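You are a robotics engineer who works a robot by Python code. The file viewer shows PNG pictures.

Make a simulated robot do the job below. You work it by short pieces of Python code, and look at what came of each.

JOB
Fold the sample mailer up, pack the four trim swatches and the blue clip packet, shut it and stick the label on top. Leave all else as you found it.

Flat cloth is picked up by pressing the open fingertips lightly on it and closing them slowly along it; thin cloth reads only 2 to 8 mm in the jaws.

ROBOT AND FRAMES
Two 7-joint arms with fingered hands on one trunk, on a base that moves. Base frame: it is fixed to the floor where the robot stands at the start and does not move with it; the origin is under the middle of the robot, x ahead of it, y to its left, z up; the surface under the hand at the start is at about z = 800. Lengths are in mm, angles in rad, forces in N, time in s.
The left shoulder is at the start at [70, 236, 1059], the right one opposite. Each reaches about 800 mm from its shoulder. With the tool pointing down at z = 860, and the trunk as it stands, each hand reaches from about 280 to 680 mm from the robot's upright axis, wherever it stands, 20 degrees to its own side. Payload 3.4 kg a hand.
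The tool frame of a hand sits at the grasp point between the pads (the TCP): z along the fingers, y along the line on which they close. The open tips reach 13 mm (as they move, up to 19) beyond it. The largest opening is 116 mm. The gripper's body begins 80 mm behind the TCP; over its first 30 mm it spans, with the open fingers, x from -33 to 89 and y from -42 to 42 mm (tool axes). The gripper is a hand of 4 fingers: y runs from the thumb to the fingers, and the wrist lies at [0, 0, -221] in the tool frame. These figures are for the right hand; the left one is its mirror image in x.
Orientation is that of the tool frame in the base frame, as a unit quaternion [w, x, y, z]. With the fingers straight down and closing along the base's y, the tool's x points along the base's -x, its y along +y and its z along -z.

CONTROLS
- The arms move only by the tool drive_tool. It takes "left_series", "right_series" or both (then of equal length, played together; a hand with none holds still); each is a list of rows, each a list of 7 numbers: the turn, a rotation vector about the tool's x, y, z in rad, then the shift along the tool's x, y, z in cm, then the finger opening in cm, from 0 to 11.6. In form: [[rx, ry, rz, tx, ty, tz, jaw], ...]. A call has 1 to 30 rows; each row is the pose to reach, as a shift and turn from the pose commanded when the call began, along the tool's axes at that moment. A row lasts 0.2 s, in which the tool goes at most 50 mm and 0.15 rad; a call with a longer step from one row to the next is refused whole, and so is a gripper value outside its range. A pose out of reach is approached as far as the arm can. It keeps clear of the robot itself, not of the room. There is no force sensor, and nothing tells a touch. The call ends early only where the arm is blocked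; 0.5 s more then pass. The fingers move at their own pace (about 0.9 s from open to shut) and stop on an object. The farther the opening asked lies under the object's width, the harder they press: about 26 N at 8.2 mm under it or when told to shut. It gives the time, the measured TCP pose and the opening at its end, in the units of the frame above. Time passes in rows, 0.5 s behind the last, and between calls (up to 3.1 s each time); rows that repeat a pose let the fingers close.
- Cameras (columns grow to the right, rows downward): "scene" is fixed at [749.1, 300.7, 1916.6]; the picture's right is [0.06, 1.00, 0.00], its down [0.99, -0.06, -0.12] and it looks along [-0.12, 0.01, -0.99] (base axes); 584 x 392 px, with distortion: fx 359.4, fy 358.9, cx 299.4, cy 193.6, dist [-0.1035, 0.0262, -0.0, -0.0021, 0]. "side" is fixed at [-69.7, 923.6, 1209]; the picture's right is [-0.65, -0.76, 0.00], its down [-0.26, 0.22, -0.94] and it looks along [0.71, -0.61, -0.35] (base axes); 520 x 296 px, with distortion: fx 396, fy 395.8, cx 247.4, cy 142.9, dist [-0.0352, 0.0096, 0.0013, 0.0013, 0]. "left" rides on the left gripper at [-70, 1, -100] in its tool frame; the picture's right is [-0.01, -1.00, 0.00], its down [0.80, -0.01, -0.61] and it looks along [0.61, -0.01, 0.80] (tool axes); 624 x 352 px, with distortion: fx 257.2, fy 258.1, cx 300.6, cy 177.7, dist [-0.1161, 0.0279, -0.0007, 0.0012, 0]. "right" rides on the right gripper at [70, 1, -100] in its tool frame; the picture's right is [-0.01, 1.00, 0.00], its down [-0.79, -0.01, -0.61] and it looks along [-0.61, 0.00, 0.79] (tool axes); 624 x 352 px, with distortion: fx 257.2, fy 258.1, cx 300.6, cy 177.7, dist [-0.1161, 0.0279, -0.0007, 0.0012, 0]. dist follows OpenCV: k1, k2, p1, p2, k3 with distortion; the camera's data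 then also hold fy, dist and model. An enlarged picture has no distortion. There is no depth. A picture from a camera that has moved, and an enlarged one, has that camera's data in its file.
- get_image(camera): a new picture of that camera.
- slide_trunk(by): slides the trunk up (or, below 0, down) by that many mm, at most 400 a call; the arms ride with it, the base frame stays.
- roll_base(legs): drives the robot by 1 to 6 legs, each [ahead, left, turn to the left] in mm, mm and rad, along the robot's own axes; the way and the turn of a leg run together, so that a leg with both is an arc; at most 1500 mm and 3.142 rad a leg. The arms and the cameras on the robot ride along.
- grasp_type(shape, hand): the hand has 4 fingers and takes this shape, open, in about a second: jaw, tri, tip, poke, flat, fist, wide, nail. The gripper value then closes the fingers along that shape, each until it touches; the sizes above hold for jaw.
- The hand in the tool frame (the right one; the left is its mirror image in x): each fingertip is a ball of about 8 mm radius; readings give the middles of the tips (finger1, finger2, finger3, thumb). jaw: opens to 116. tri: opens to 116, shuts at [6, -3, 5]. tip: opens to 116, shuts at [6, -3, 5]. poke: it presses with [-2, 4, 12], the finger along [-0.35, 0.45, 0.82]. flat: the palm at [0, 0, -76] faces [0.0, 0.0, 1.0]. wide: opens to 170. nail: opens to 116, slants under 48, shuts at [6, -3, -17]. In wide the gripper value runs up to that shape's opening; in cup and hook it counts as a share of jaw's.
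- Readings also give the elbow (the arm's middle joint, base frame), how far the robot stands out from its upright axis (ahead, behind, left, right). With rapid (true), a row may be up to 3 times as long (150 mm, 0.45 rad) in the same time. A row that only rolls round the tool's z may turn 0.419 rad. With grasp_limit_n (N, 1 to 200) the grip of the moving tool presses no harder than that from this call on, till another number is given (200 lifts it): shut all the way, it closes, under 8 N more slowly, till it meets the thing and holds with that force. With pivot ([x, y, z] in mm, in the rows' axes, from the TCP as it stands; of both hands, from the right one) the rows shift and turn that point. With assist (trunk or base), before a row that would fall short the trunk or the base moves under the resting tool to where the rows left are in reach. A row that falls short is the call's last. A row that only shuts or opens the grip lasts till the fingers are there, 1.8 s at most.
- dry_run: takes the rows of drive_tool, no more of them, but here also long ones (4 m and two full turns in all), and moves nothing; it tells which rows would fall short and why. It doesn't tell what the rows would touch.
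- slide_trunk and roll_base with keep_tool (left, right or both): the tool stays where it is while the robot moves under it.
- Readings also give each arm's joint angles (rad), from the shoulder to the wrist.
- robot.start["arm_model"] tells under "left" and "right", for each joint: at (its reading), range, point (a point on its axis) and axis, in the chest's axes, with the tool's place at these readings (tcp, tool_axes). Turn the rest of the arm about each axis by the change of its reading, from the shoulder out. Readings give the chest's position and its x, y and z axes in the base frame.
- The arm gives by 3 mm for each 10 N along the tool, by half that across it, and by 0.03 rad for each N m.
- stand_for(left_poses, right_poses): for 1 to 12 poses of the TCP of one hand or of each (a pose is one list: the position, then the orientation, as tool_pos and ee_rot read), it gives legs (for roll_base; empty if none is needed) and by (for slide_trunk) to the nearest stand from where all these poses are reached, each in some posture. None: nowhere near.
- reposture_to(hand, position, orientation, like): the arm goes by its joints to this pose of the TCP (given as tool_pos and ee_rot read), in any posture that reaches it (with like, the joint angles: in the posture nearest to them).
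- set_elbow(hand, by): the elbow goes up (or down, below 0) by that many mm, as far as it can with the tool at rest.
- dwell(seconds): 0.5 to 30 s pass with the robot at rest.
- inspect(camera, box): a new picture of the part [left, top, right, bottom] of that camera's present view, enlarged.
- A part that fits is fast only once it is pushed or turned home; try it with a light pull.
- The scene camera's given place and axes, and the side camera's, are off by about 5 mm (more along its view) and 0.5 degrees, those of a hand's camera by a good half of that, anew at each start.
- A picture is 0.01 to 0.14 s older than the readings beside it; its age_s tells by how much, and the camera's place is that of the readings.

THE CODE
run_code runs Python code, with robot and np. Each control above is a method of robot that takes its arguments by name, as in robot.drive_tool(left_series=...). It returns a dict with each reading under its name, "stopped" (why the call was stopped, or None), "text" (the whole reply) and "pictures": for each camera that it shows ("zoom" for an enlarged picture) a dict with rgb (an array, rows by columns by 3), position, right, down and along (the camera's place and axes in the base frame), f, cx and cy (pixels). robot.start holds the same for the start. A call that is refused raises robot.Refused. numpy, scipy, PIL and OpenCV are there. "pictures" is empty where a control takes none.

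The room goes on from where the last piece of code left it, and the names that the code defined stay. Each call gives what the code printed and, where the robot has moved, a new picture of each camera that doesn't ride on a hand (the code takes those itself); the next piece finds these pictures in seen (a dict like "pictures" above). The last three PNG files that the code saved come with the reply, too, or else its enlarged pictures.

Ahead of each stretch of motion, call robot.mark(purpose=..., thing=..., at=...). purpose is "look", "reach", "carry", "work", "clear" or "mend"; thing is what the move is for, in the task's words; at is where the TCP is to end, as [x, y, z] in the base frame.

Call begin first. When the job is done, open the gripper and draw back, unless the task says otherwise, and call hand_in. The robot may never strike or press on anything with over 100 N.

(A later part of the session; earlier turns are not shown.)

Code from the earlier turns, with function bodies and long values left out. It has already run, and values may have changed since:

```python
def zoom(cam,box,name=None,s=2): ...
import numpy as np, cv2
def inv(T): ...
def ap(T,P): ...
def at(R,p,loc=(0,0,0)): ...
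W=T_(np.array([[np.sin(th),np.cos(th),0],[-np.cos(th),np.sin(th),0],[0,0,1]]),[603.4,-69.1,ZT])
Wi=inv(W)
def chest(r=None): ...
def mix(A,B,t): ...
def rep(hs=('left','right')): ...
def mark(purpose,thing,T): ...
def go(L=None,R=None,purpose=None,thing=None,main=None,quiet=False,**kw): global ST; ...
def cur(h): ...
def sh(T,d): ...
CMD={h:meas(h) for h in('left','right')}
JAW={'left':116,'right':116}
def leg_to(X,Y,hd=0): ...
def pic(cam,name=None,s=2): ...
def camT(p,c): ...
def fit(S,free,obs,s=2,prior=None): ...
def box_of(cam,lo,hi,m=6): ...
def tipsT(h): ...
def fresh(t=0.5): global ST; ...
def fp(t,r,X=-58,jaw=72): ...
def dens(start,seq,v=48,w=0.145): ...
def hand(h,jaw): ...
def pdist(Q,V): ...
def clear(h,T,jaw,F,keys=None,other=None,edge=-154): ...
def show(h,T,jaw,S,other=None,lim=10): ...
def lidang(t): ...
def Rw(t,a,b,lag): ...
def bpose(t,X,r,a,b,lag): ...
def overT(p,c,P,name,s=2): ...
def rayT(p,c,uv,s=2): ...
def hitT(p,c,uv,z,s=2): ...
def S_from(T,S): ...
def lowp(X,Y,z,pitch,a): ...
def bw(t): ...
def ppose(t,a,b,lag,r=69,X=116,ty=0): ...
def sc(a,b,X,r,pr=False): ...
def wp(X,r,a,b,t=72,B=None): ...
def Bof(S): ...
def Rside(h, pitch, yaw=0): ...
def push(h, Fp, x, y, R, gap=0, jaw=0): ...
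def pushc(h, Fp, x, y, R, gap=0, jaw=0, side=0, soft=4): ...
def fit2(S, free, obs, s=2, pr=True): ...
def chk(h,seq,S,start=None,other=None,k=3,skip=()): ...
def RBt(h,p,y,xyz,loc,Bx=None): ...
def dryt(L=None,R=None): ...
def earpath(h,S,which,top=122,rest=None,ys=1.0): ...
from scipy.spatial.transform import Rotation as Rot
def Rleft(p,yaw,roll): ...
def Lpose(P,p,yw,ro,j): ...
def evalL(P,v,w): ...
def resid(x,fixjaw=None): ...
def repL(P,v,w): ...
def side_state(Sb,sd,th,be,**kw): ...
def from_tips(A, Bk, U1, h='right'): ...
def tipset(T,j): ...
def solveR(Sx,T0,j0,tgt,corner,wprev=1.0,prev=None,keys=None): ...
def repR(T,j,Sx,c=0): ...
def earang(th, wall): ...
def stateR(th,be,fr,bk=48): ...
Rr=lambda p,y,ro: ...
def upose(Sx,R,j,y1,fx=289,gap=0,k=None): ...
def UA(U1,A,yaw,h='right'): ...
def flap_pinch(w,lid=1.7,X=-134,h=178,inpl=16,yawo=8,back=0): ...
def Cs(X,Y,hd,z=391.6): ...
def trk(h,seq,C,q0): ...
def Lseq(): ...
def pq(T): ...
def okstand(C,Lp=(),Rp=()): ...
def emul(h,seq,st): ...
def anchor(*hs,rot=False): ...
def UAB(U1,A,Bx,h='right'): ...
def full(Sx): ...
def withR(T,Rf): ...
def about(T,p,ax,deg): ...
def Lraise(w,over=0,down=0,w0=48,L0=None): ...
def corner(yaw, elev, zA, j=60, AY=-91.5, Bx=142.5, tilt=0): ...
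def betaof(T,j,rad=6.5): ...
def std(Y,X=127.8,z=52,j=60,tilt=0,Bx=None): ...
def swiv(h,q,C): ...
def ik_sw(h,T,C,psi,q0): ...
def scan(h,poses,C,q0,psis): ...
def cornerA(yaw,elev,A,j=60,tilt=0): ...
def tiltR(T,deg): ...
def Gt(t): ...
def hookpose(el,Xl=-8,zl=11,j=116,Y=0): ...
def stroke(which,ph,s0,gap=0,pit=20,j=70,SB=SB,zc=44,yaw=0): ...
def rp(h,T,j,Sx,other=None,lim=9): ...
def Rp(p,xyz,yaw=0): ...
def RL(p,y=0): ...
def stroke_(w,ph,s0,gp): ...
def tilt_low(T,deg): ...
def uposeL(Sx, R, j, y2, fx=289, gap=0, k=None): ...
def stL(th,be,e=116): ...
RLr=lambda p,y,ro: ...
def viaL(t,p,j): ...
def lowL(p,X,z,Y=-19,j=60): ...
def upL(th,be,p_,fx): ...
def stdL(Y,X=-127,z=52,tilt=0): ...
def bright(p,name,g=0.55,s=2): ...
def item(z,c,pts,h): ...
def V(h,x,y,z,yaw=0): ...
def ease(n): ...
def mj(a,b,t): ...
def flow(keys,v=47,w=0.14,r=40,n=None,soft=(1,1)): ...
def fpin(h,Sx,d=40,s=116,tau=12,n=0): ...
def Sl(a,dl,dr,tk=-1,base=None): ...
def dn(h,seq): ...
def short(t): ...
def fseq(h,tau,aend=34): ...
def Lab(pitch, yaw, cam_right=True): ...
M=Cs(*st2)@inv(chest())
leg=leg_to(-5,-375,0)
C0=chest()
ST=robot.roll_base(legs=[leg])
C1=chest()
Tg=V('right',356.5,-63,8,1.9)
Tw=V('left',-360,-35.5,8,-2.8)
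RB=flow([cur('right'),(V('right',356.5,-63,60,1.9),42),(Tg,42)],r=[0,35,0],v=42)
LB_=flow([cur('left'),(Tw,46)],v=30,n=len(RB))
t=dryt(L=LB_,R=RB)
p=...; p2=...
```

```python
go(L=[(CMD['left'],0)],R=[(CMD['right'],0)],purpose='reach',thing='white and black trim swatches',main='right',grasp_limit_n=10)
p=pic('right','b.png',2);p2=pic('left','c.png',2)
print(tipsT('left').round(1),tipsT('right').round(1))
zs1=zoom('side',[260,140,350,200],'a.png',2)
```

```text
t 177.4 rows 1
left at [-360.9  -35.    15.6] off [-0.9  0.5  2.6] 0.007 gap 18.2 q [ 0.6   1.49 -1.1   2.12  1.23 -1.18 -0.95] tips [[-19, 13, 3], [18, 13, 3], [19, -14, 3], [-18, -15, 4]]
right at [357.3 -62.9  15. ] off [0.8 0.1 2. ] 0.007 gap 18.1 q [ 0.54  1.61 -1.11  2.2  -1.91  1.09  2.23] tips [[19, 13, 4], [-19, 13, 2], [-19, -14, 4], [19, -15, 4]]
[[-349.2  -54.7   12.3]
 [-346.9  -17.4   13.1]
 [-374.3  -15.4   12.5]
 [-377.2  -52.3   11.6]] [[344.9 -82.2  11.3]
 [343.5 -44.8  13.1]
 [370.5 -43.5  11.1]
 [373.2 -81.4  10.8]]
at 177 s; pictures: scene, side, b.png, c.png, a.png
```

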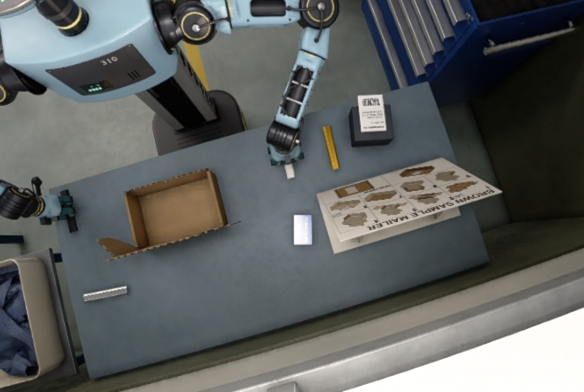

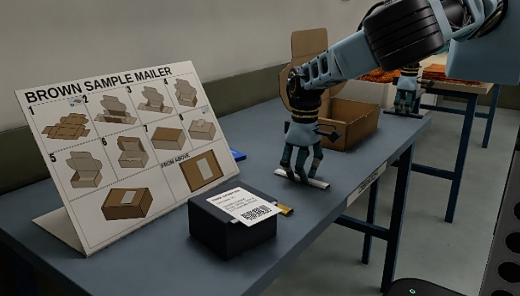

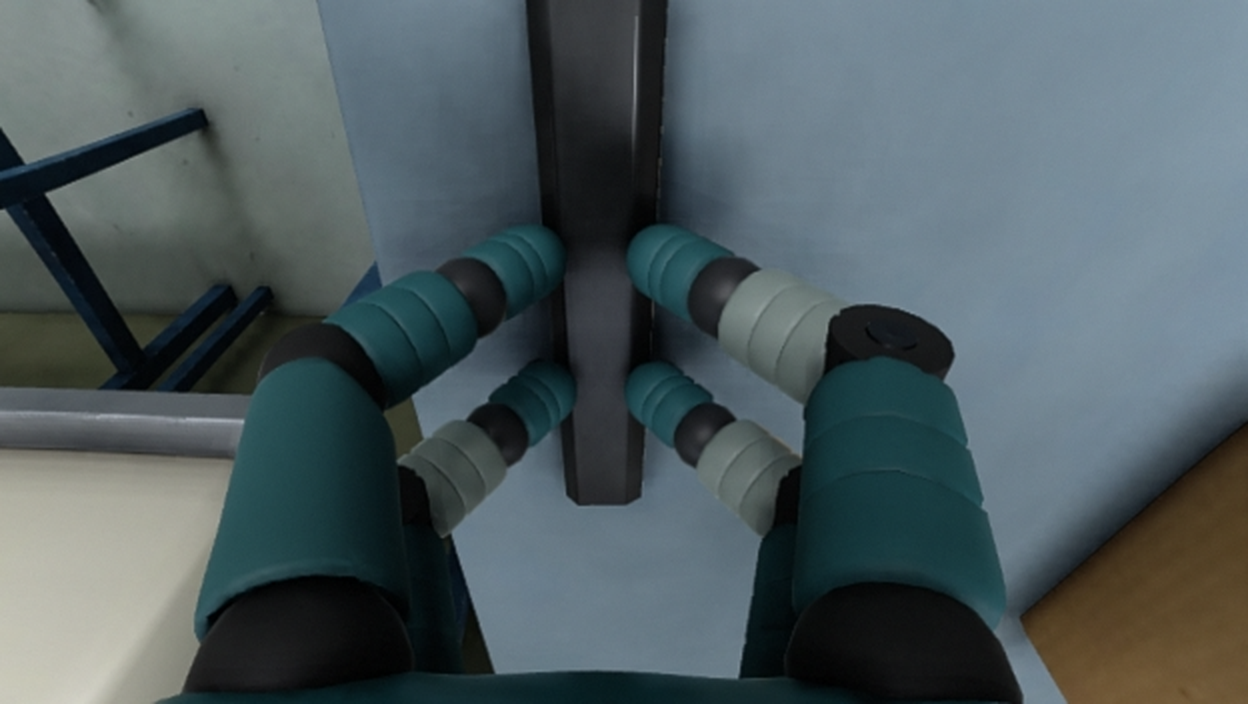

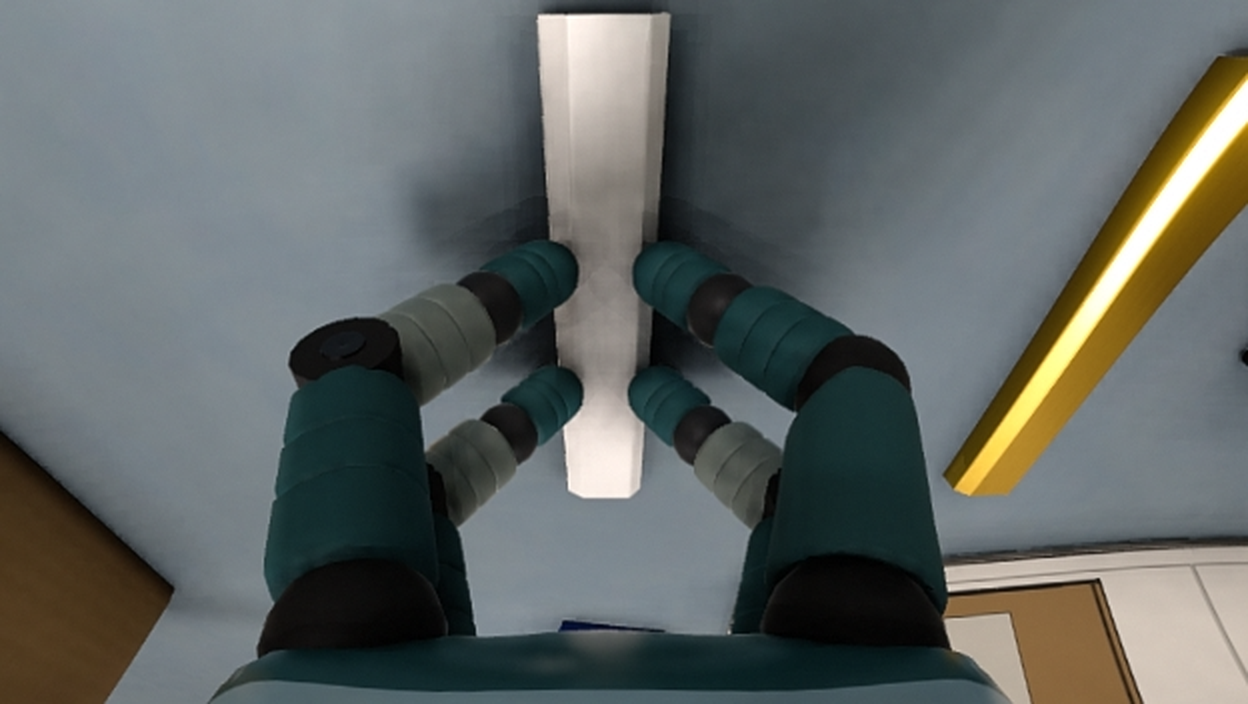

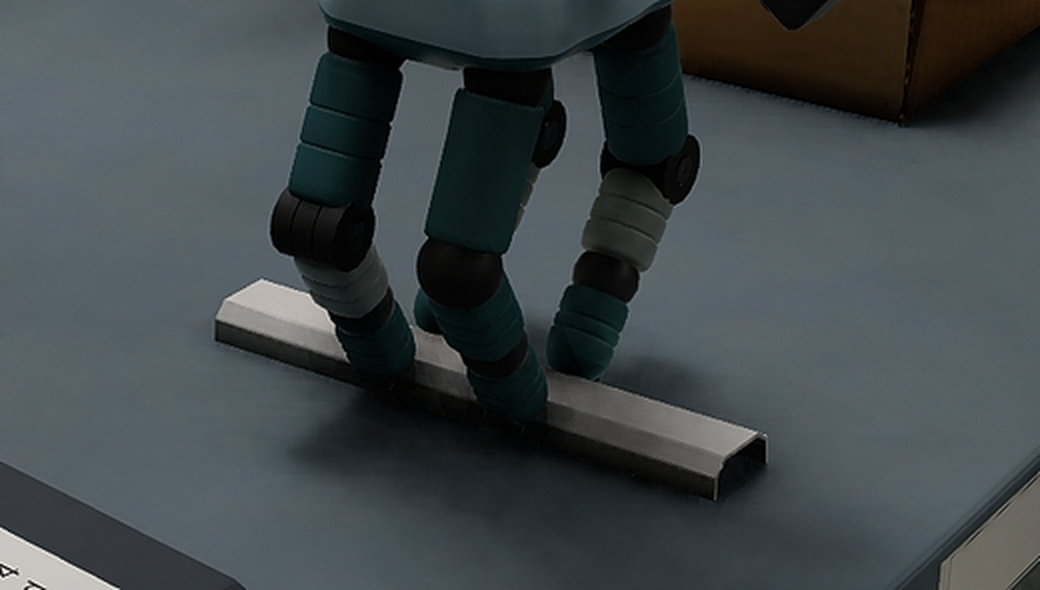

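```python
go(L=[(sh(CMD['left'],[0,0,10]),34),(sh(CMD['left'],[0,0,22]),50)],R=[(sh(CMD['right'],[0,0,10]),34),(sh(CMD['right'],[0,0,22]),50)],purpose='mend',thing='grip on the trim swatches',main='right')
for h in('left','right'):
    ST=robot.grasp_type(shape='nail',hand=h);JAW[h]=116
rep();print(ST['text'][:700])
for j in(116,80,60,48,42,35,30,25,20,10,0):
    t=robot.dry_run(left_series=[[0,0,0,0,0,0,j/10]],right_series=[[0,0,0,0,0,0,j/10]])['text']
    for h in('left','right'):
        l=[x for x in t.split('\n') if x.startswith(h+' fingertips')][0];P=ap(inv(CMD[h])@Wi,np.array(eval(l[l.index('[['):])))
        print(j,h,P.round(0).tolist())
p=pic('right','b.png',2);p2=pic('left','c.png',2);zs1=zoom('side',[250,120,360,200],'a.png',2)
```

```text
t 178.4 rows 2
left at [-360.   -35.5   34.7] off [ 0.  -0.  -0.3] 0.006 gap 47.3 q [ 0.62  1.53 -1.07  2.16  1.28 -1.22 -0.95] tips [[-19, 31, 4], [20, 30, 4], [20, -31, 5], [-18, -32, 4]]
right at [356.3 -62.3  34.9] off [-0.2  0.7 -0.1] 0.006 gap 47.4 q [ 0.56  1.65 -1.09  2.24 -1.86  1.12  2.22] tips [[19, 32, 4], [-19, 31, 4], [-19, -31, 6], [19, -32, 4]]
left at [-359.7  -35.4   35. ] off [0.3 0.1 0. ] 0.006 gap 115.5 q [ 0.62  1.53 -1.07  2.16  1.28 -1.22 -0.95] tips [[-20, 66, 4], [19, 66, 4], [19, -66, 5], [-18, -66, 6]]
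right at [356.3 -62.   34.7] off [-0.2  1.  -0.3] 0.006 gap 114.5 q [ 0.56  1.65 -1.09  2.24 -1.86  1.12  2.22] tips [[18, 65, 5], [-19, 66, 5], [-19, -64, 5], [18, -66, 5]]
time_s: 180.2
left_tool_pos: [489.4, 273.9, 836.5]
left_ee_rot: [-0.001, 0.996, 0.085, 0.002]
left_finger_gap: 115.5
left_shape: nail
left_fingertips: [[-20.2, 65.5, 3.7], [18.8, 66.4, 4.4], [19.0, -65.5, 5.1], [-17.7, -66.3, 6.1]]
left_joint angles: [0.623, 1.527, -1.073, 2.157, 1.276, -1.218, -0.953]
left_elbow: [219.6, 370.7, 1168.5]
right_tool_pos: [621.7, -430.3, 836.2]
right_ee_rot: [0.003, -0.128, 0.992, 0.0]
right_finger_gap: 114.5
right_shape: nail
right_fingertips: [[18.4, 65.1, 5.2], [-18.6, 65.8, 5.0], [-19.4, -64.0, 4.8], [18.5, -65.5, 4.7]]
right_joint angles: [0.562, 1.651, -1.086, 2.243, -1.864, 1.119, 2.218]
right_elbow: [428.5, -627.2, 1196.4]
trunk travel left (down, up): 
116 left [[-19.0, 65.0, 6.0], [20.0, 66.0, 6.0], [20.0, -66.0, 4.0], [-17.0, -67.0, 6.0]]
116 right [[18.0, 64.0, 6.0], [-20.0, 66.0, 6.0], [-21.0, -65.0, 6.0], [18.0, -66.0, 6.0]]
80 left [[-19.0, 65.0, 6.0], [20.0, 66.0, 6.0], [20.0, -66.0, 4.0], [-17.0, -67.0, 6.0]]
80 right [[18.0, 64.0, 6.0], [-20.0, 66.0, 6.0], [-21.0, -65.0, 6.0], [18.0, -66.0, 6.0]]
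60 left [[-19.0, 65.0, 6.0], [20.0, 66.0, 6.0], [20.0, -66.0, 4.0], [-17.0, -67.0, 6.0]]
60 right [[18.0, 64.0, 6.0], [-20.0, 66.0, 6.0], [-21.0, -65.0, 6.0], [18.0, -66.0, 6.0]]
48 left [[-19.0, 65.0, 6.0], [20.0, 66.0, 6.0], [20.0, -66.0, 4.0], [-17.0, -67.0, 6.0]]
48 right [[18.0, 64.0, 6.0], [-20.0, 66.0, 6.0], [-21.0, -65.0, 6.0], [18.0, -66.0, 6.0]]
42 left [[-19.0, 65.0, 6.0], [20.0, 66.0, 6.0], [20.0, -66.0, 4.0], [-17.0, -67.0, 6.0]]
42 right [[18.0, 64.0, 6.0], [-20.0, 66.0, 6.0], [-21.0, -65.0, 6.0], [18.0, -66.0, 6.0]]
35 left [[-19.0, 65.0, 6.0], [20.0, 66.0, 6.0], [20.0, -66.0, 4.0], [-17.0, -67.0, 6.0]]
35 right [[18.0, 64.0, 6.0], [-20.0, 66.0, 6.0], [-21.0, -65.0, 6.0], [18.0, -66.0, 6.0]]
30 left [[-19.0, 65.0, 6.0], [20.0, 66.0, 6.0], [20.0, -66.0, 4.0], [-17.0, -67.0, 6.0]]
30 right [[18.0, 64.0, 6.0], [-20.0, 66.0, 6.0], [-21.0, -65.0, 6.0], [18.0, -66.0, 6.0]]
25 left [[-19.0, 65.0, 6.0], [20.0, 66.0, 6.0], [20.0, -66.0, 4.0], [-17.0, -67.0, 6.0]]
25 right [[18.0, 64.0, 6.0], [-20.0, 66.0, 6.0], [-21.0, -65.0, 6.0], [18.0, -66.0, 6.0]]
20 left [[-19.0, 65.0, 6.0], [20.0, 66.0, 6.0], [20.0, -66.0, 4.0], [-17.0, -67.0, 6.0]]
20 right [[18.0, 64.0, 6.0], [-20.0, 66.0, 6.0], [-21.0, -65.0, 6.0], [18.0, -66.0, 6.0]]
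10 left [[-19.0, 65.0, 6.0], [20.0, 66.0, 6.0], [20.0, -66.0, 4.0], [-17.0, -67.0, 6.0]]
10 right [[18.0, 64.0, 6.0], [-20.0, 66.0, 6.0], [-21.0, -65.0, 6.0], [18.0, -66.0, 6.0]]
0 left [[-19.0, 65.0, 6.0], [20.0, 66.0, 6.0], [20.0, -66.0, 4.0], [-17.0, -67.0, 6.0]]
0 right [[18.0, 64.0, 6.0], [-20.0, 66.0, 6.0], [-21.0, -65.0, 6.0], [18.0, -66.0, 6.0]]
at 180 s; pictures: scene, side, b.png, c.png, a.png
```

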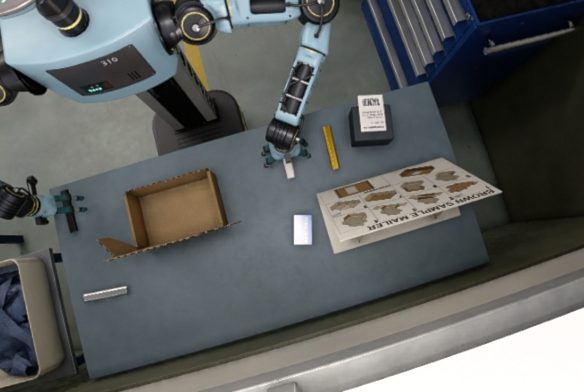

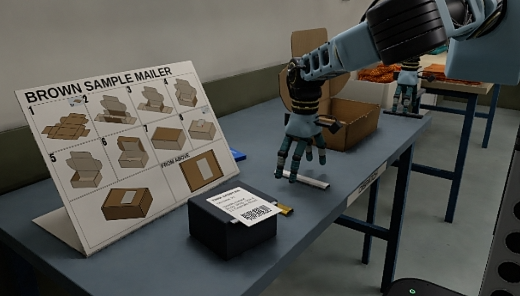

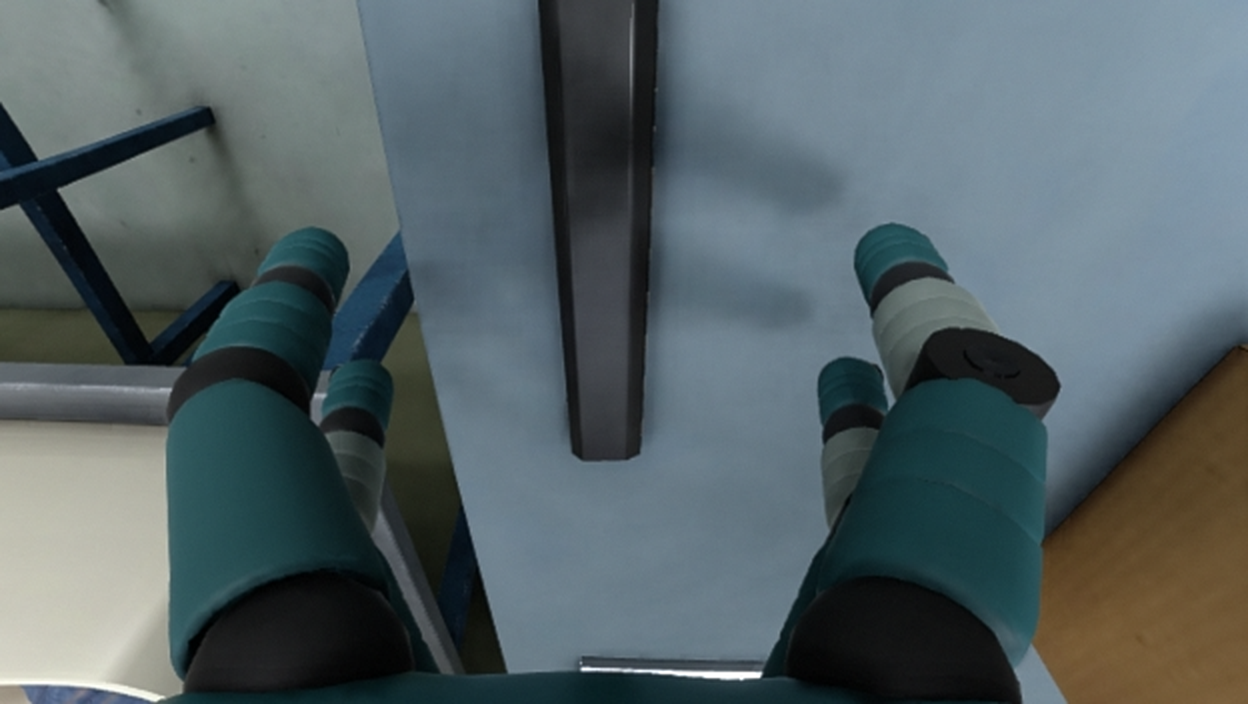

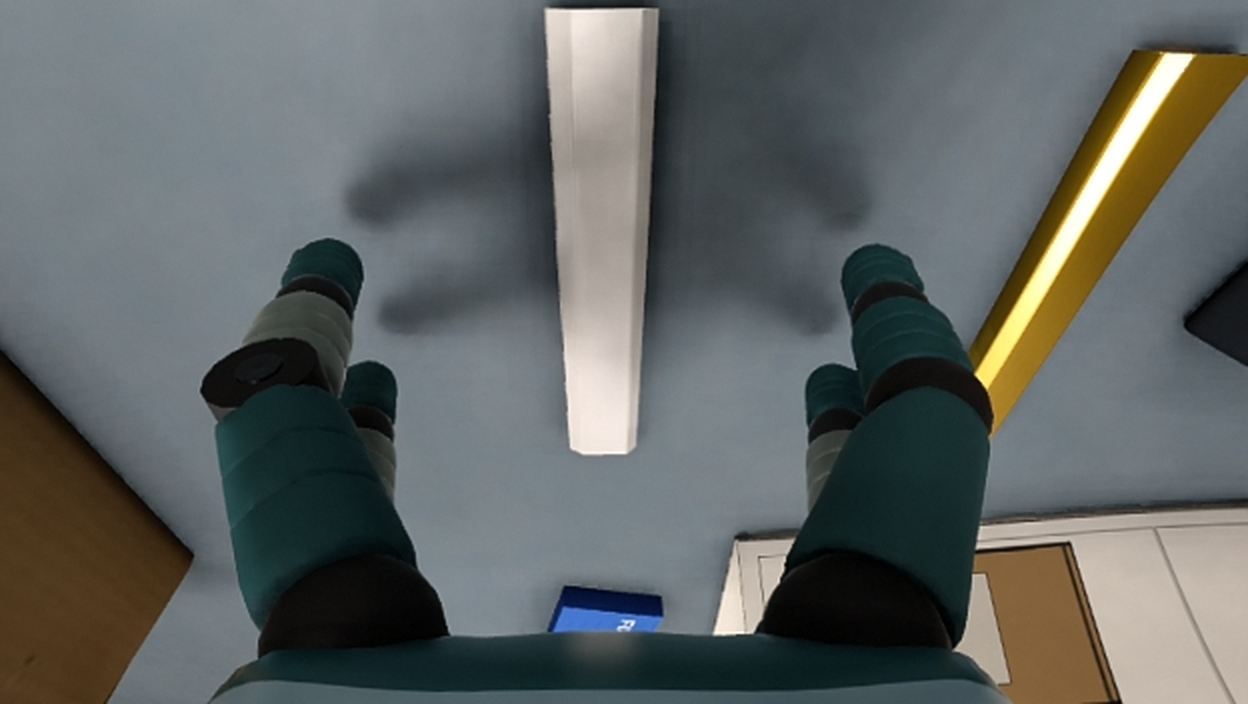

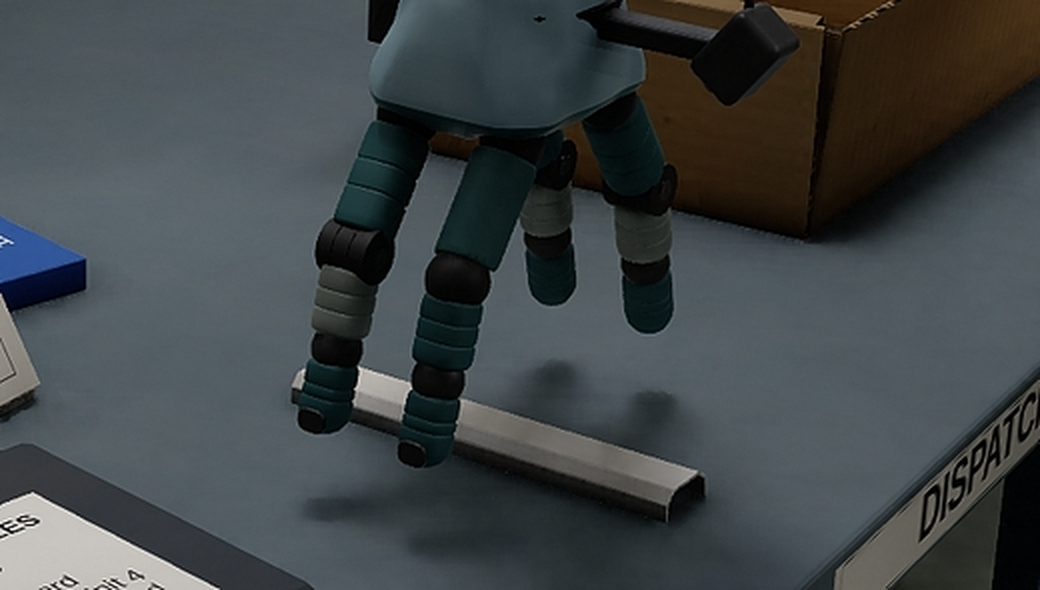

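```python
go(L=[(CMD['left'],36)],R=[(CMD['right'],36)],purpose='reach',thing='white and black trim swatches',main='right',grasp_limit_n=5)
print(ST['left_fingertips'],ST['right_fingertips'])
p=pic('right','b.png',2);p2=pic('left','c.png',2);zs1=zoom('side',[250,120,360,200],'a.png',2)
```

```text
t 182.5 rows 1
left at [-359.7  -35.4   35. ] off [0.3 0.1 0. ] 0.006 gap 35.6 q [ 0.62  1.53 -1.07  2.16  1.28 -1.22 -0.95] tips [[-19, 25, -17], [19, 25, -17], [19, -25, -16], [-19, -26, -16]]
right at [356.3 -62.   34.7] off [-0.2  1.  -0.3] 0.006 gap 35.6 q [ 0.56  1.65 -1.09  2.24 -1.86  1.12  2.22] tips [[19, 25, -16], [-19, 25, -16], [-19, -25, -17], [19, -25, -17]]
[[-18.8, 24.8, -17.2], [19.2, 25.0, -17.0], [19.1, -24.9, -16.4], [-18.6, -25.6, -16.2]] [[19.3, 25.3, -16.2], [-18.9, 25.2, -16.1], [-18.6, -24.8, -17.4], [19.1, -25.2, -17.1]]
at 182 s; pictures: scene, side, b.png, c.png, a.png
```

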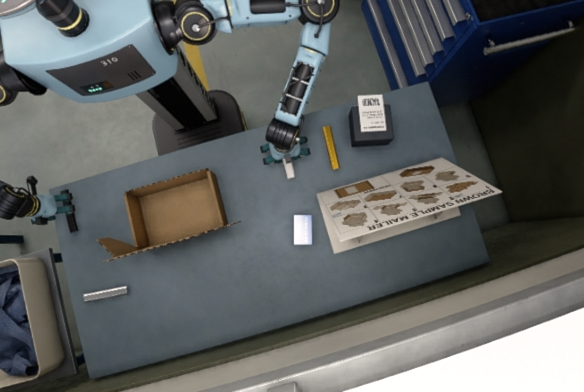

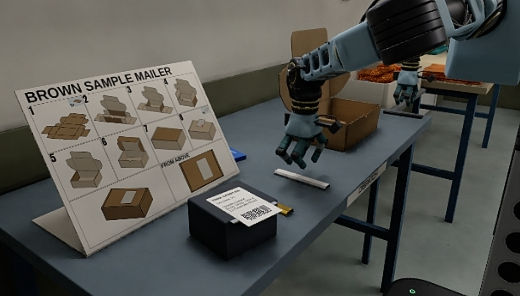

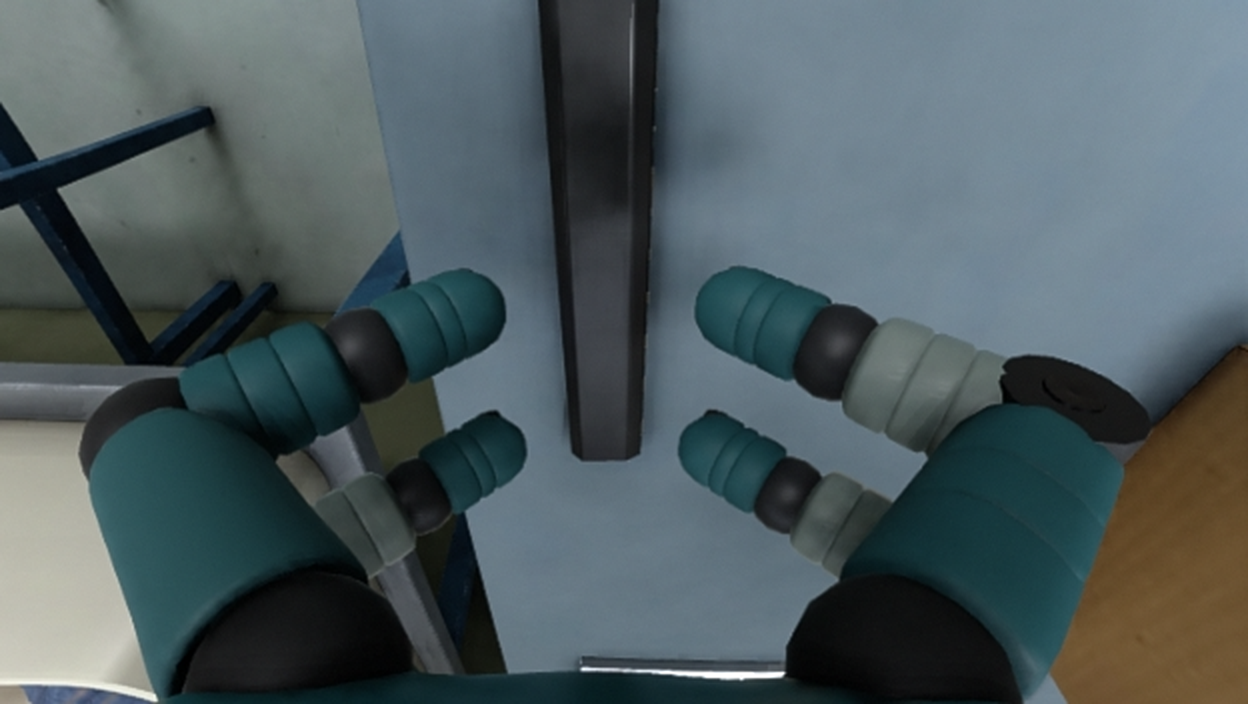

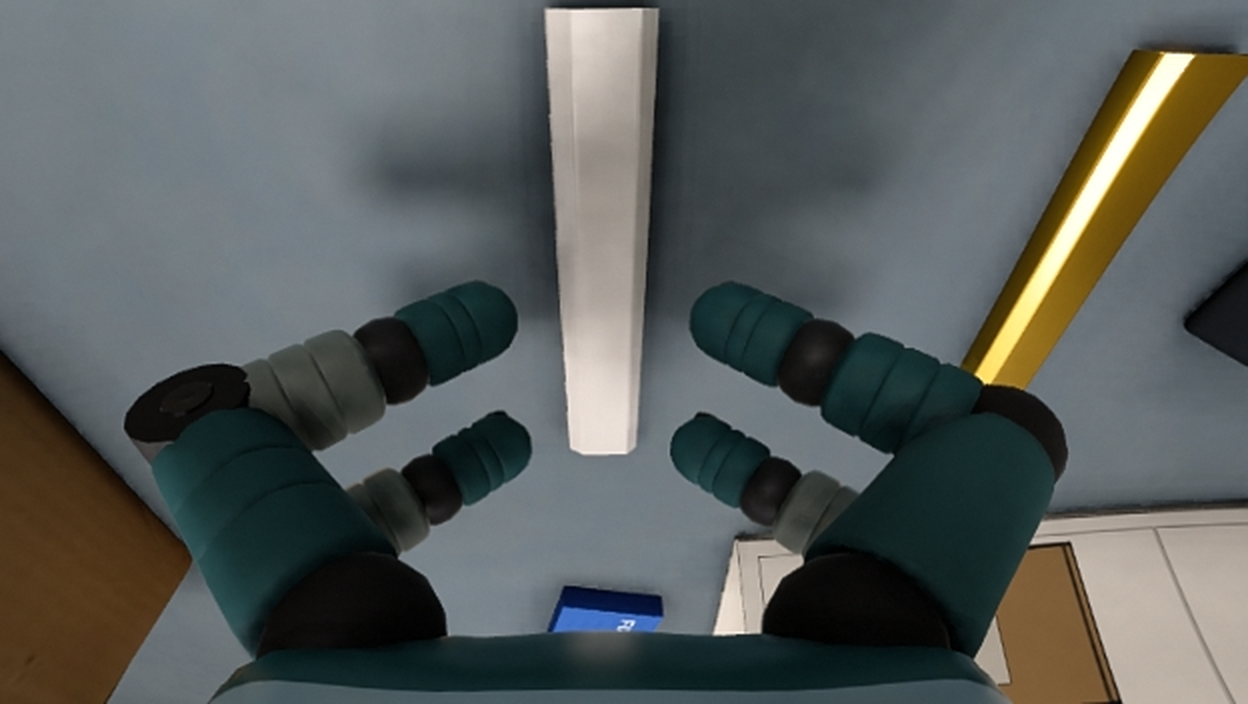

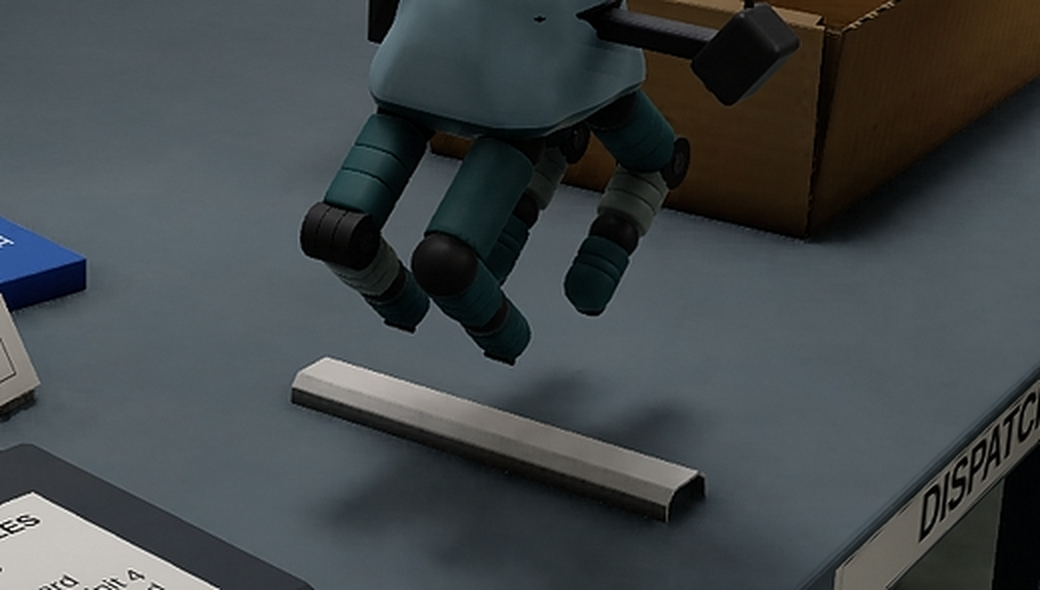

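```python
def VN(h,x,y,z,yaw=0,tilt=0):
    return at(Rot.from_euler('z',yaw,degrees=True).as_matrix()@Rside(h,90+tilt),[x,y,z],[0,0,-17])
Tg=VN('right',356.5,-63.5,7,1.9);Tw=VN('left',-360.5,-35.5,7,-2.8)
Lq=[(mix(CMD['left'],Tw,t),36) for t in(0.5,0.88,1)]+[(Tw,0)]
Rq=[(mix(CMD['right'],Tg,t),36) for t in(0.5,0.88,1)]+[(Tg,0)]
go(L=Lq,R=Rq,purpose='reach',thing='white and black trim swatches',main='right',grasp_limit_n=5)
print(tipsT('left').round(1),tipsT('right').round(1))
p=pic('right','b.png',2);p2=pic('left','c.png',2);zs1=zoom('side',[260,140,350,200],'a.png',2)
```

```text
t 184.2 rows 4
left at [-361.6  -34.1   -8.9] off [-1.1  1.4  1.1] 0.006 gap 18.3 q [ 0.56  1.44 -1.12  2.06  1.18 -1.15 -0.95] tips [[-19, 18, -17], [19, 19, -18], [19, -18, -16], [-19, -18, -17]]
right at [356.4 -63.3  -9.8] off [-0.1  0.2  0.2] 0.005 gap 19.0 q [ 0.5   1.56 -1.13  2.15 -1.97  1.06  2.24] tips [[19, 20, -17], [-19, 19, -17], [-19, -18, -17], [19, -18, -16]]
[[-345.1  -54.     8.3]
 [-341.9  -16.     8.7]
 [-378.   -14.3    7.6]
 [-380.5  -52.2    7.9]] [[337.6 -83.1   7.3]
 [337.2 -44.9   7.7]
 [374.1 -43.8   7.6]
 [375.4 -81.4   6.6]]
at 184 s; pictures: scene, side, b.png, c.png, a.png
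```

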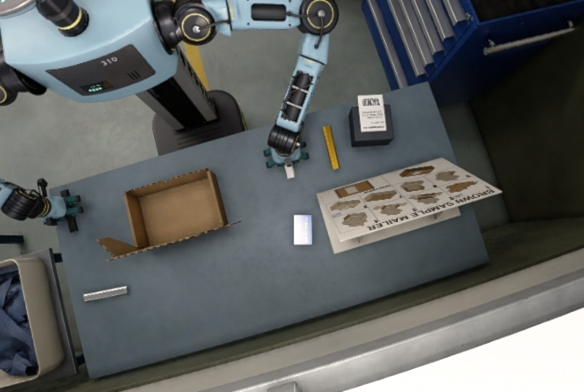

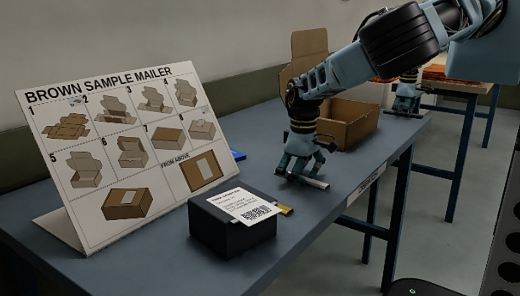

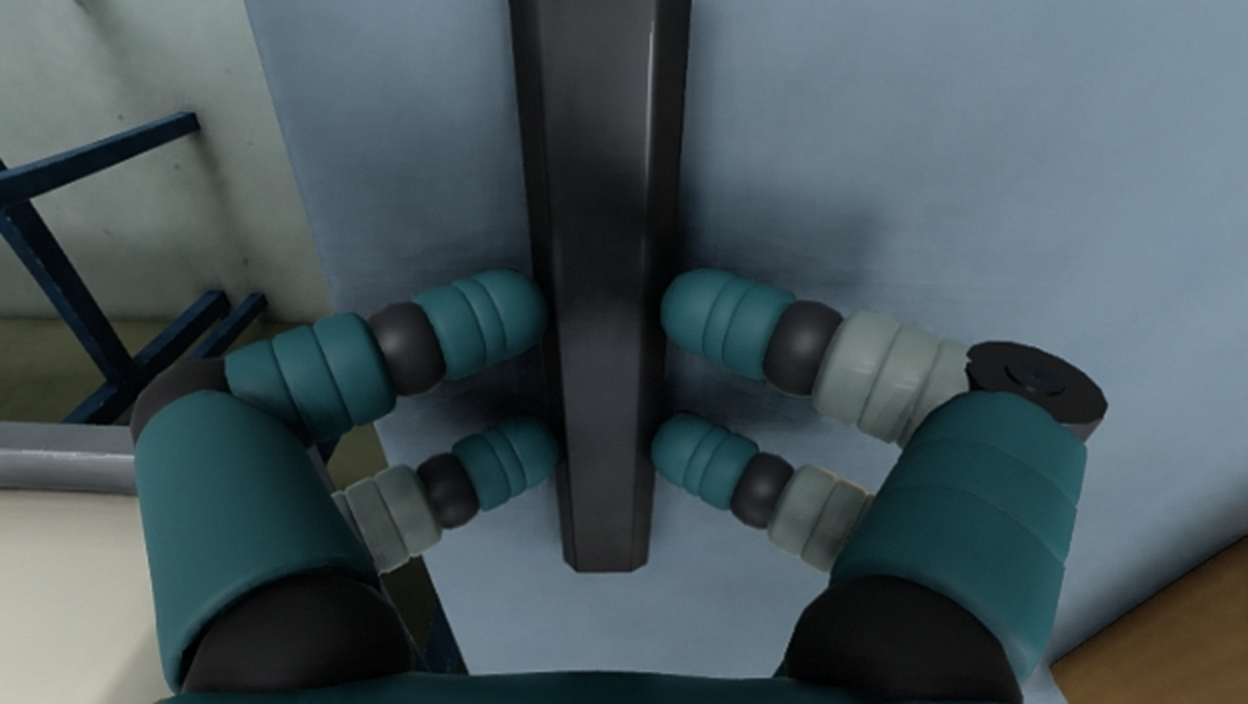

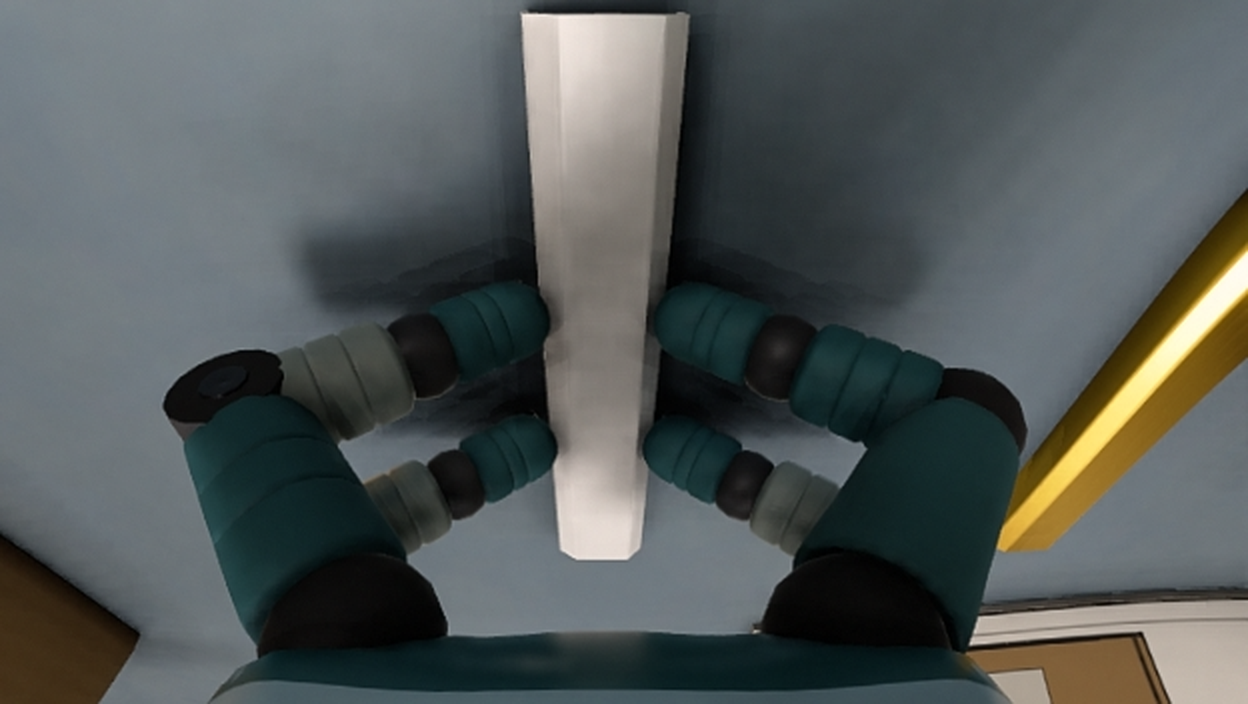

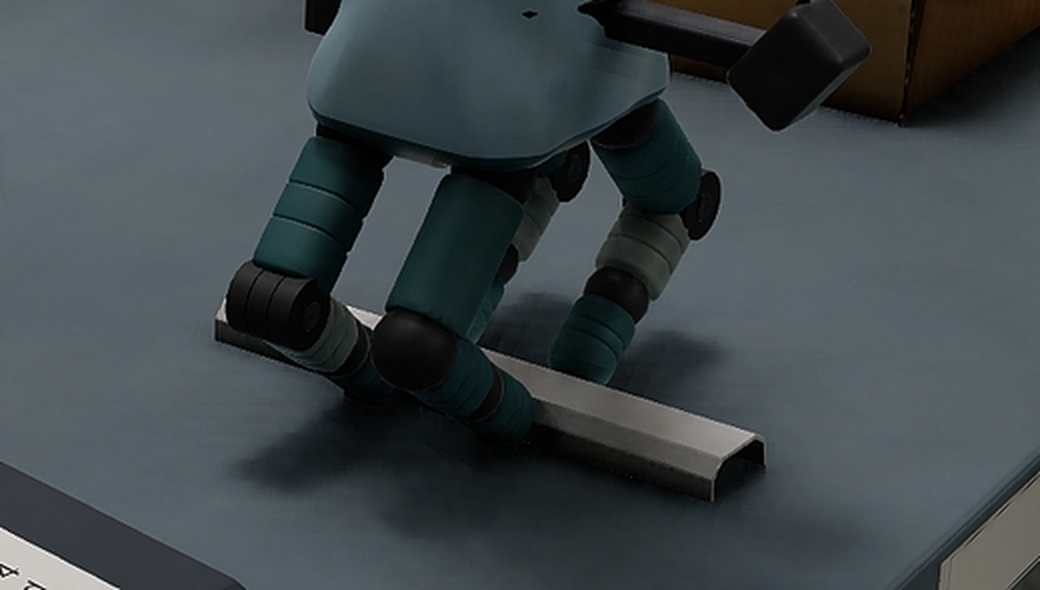

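```python
go(L=[(sh(Tw,[0,0,z]),0) for z in(7,15,23)],R=[(sh(Tg,[0,0,z]),0) for z in(7,15,23)],purpose='carry',thing='white and black trim swatches',main='right')
p=pic('right','b.png',2);p2=pic('left','c.png',2);zs1=zoom('side',[260,130,350,190],'a.png',2)
```

```text
t 185.5 rows 3
left at [-362.2  -34.8   13. ] off [-1.7  0.7 -0. ] 0.006 gap 4.0 q [ 0.59  1.49 -1.09  2.12  1.23 -1.18 -0.95] tips [[-19, 10, -18], [18, 10, -18], [19, -10, -18], [-19, -10, -16]]
right at [355.2 -62.6  13. ] off [-1.3  0.9  0. ] 0.005 gap 2.5 q [ 0.52  1.61 -1.1   2.2  -1.92  1.09  2.23] tips [[19, 10, -17], [-19, 10, -17], [-18, -10, -19], [19, -10, -18]]
at 185 s; pictures: scene, side, b.png, c.png, a.png
```

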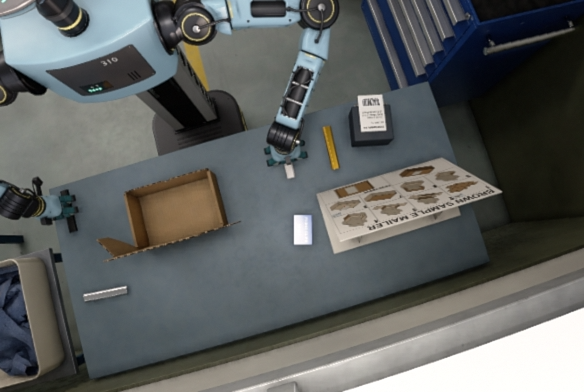

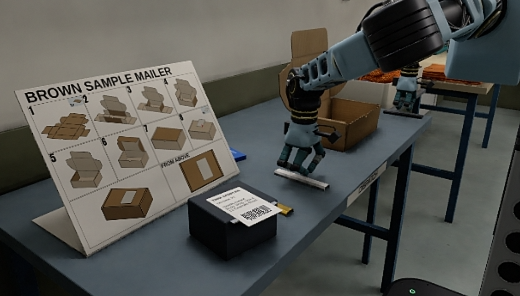

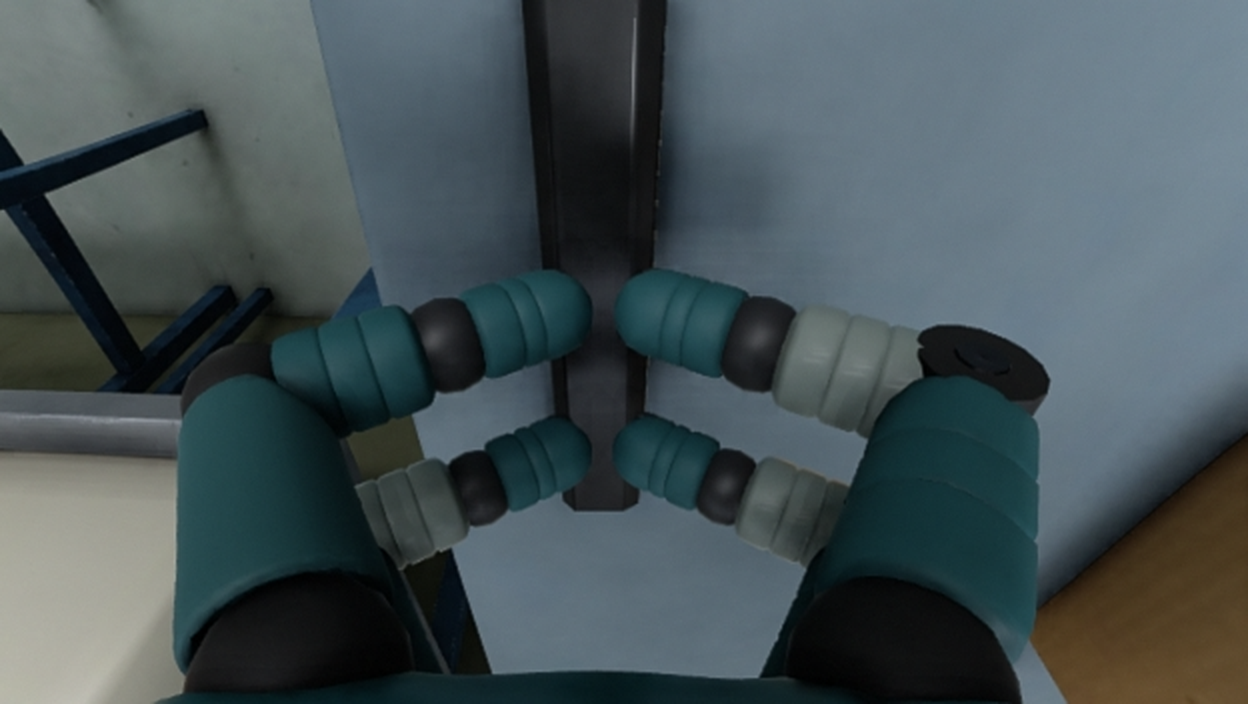

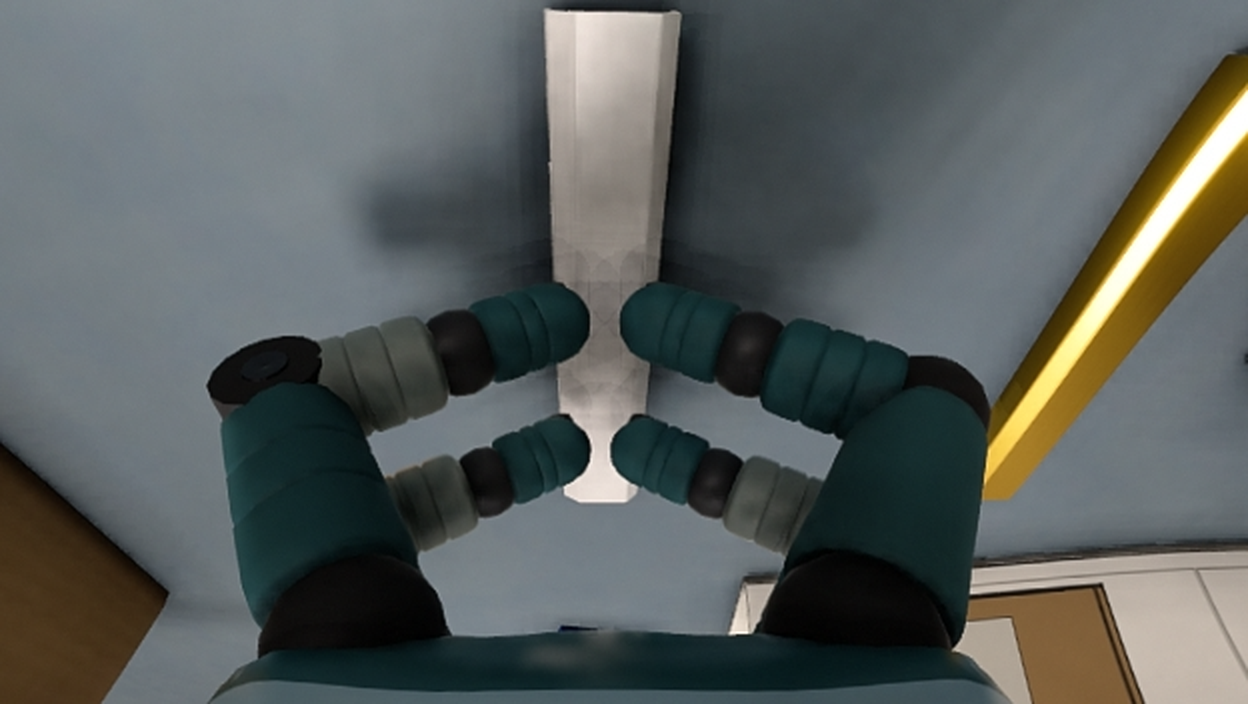

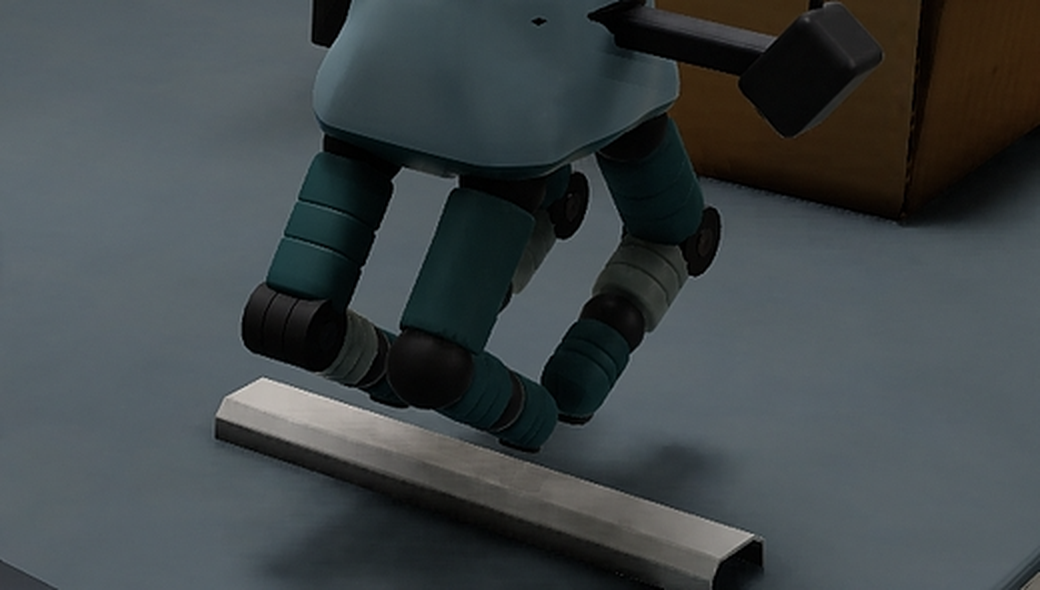

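```python
def VW(h,x,y,z,yaw=0,zt=-3,tilt=0):
    # camera-side finger pair centred on (x,y,z); tilt leans the wrist toward the camera side
    m=1 if h=='right' else -1
    R=Rot.from_euler('z',yaw,degrees=True).as_matrix()@Rot.from_euler('x',tilt,degrees=True).as_matrix()@Rside(h,90)
    return at(R,[x,y,z],[19*m,0,zt])
za=zoom('scene',[260,80,410,190],'a.png',2)
for uv in [(544,9),(681,12),(563,497),(637,497)]: print('white',hitT(p2,'left',uv,6).round(1))
for uv in [(523,5),(667,5),(562,503),(639,503)]: print('black',hitT(p,'right',uv,6).round(1))
for ly in(87,-93):
    sq=[(VW('left',-361,-35,50,ly),100),(VW('left',-361,-35,8,ly),100),(VW('left',-361,-35,120,ly),100),(VW('left',-150,-10,120,ly/2),100),(VW('left',-1,-14,120,0),100),(VW('left',-1,-14,11,0),100),(VW('left',-1,-14,120,0),100),(VW('left',-506,-24,120,ly),100),(VW('left',-506,-24,8,ly),100)]
    print(ly,dryt(L=dn('left',sq)))
sq=[(VW('right',356,-63,50,92),100),(VW('right',356,-63,8,92),100),(VW('right',356,-63,120,92),100),(VW('right',-1,-14,120,0),100),(VW('right',-1,-14,11,0),100),(VW('right',-1,-14,120,0),100),(VW('right',280,0,120,0),100),(VW('right',294,223,8,-4,tilt=10),100),(VW('right',280,0,120,0,tilt=10),100),(VW('right',-1,68,11,0,tilt=10),100)]
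print(dryt(R=dn('right',sq)))
```

```text
white [-353.8 -104.4    6. ]
white [-379.2 -102.8    6. ]
white [-344.8   38.3    6. ]
white [-370.7   39.5    6. ]
black [ 371.  -129.1    6. ]
black [ 346.1 -129.5    6. ]
black [367.3   8.1   6. ]
black [342.    7.4   6. ]
87 every row is in reach
-93 every row is in reach
every row is in reach
at 185 s; pictures: scene, side, a.png
```

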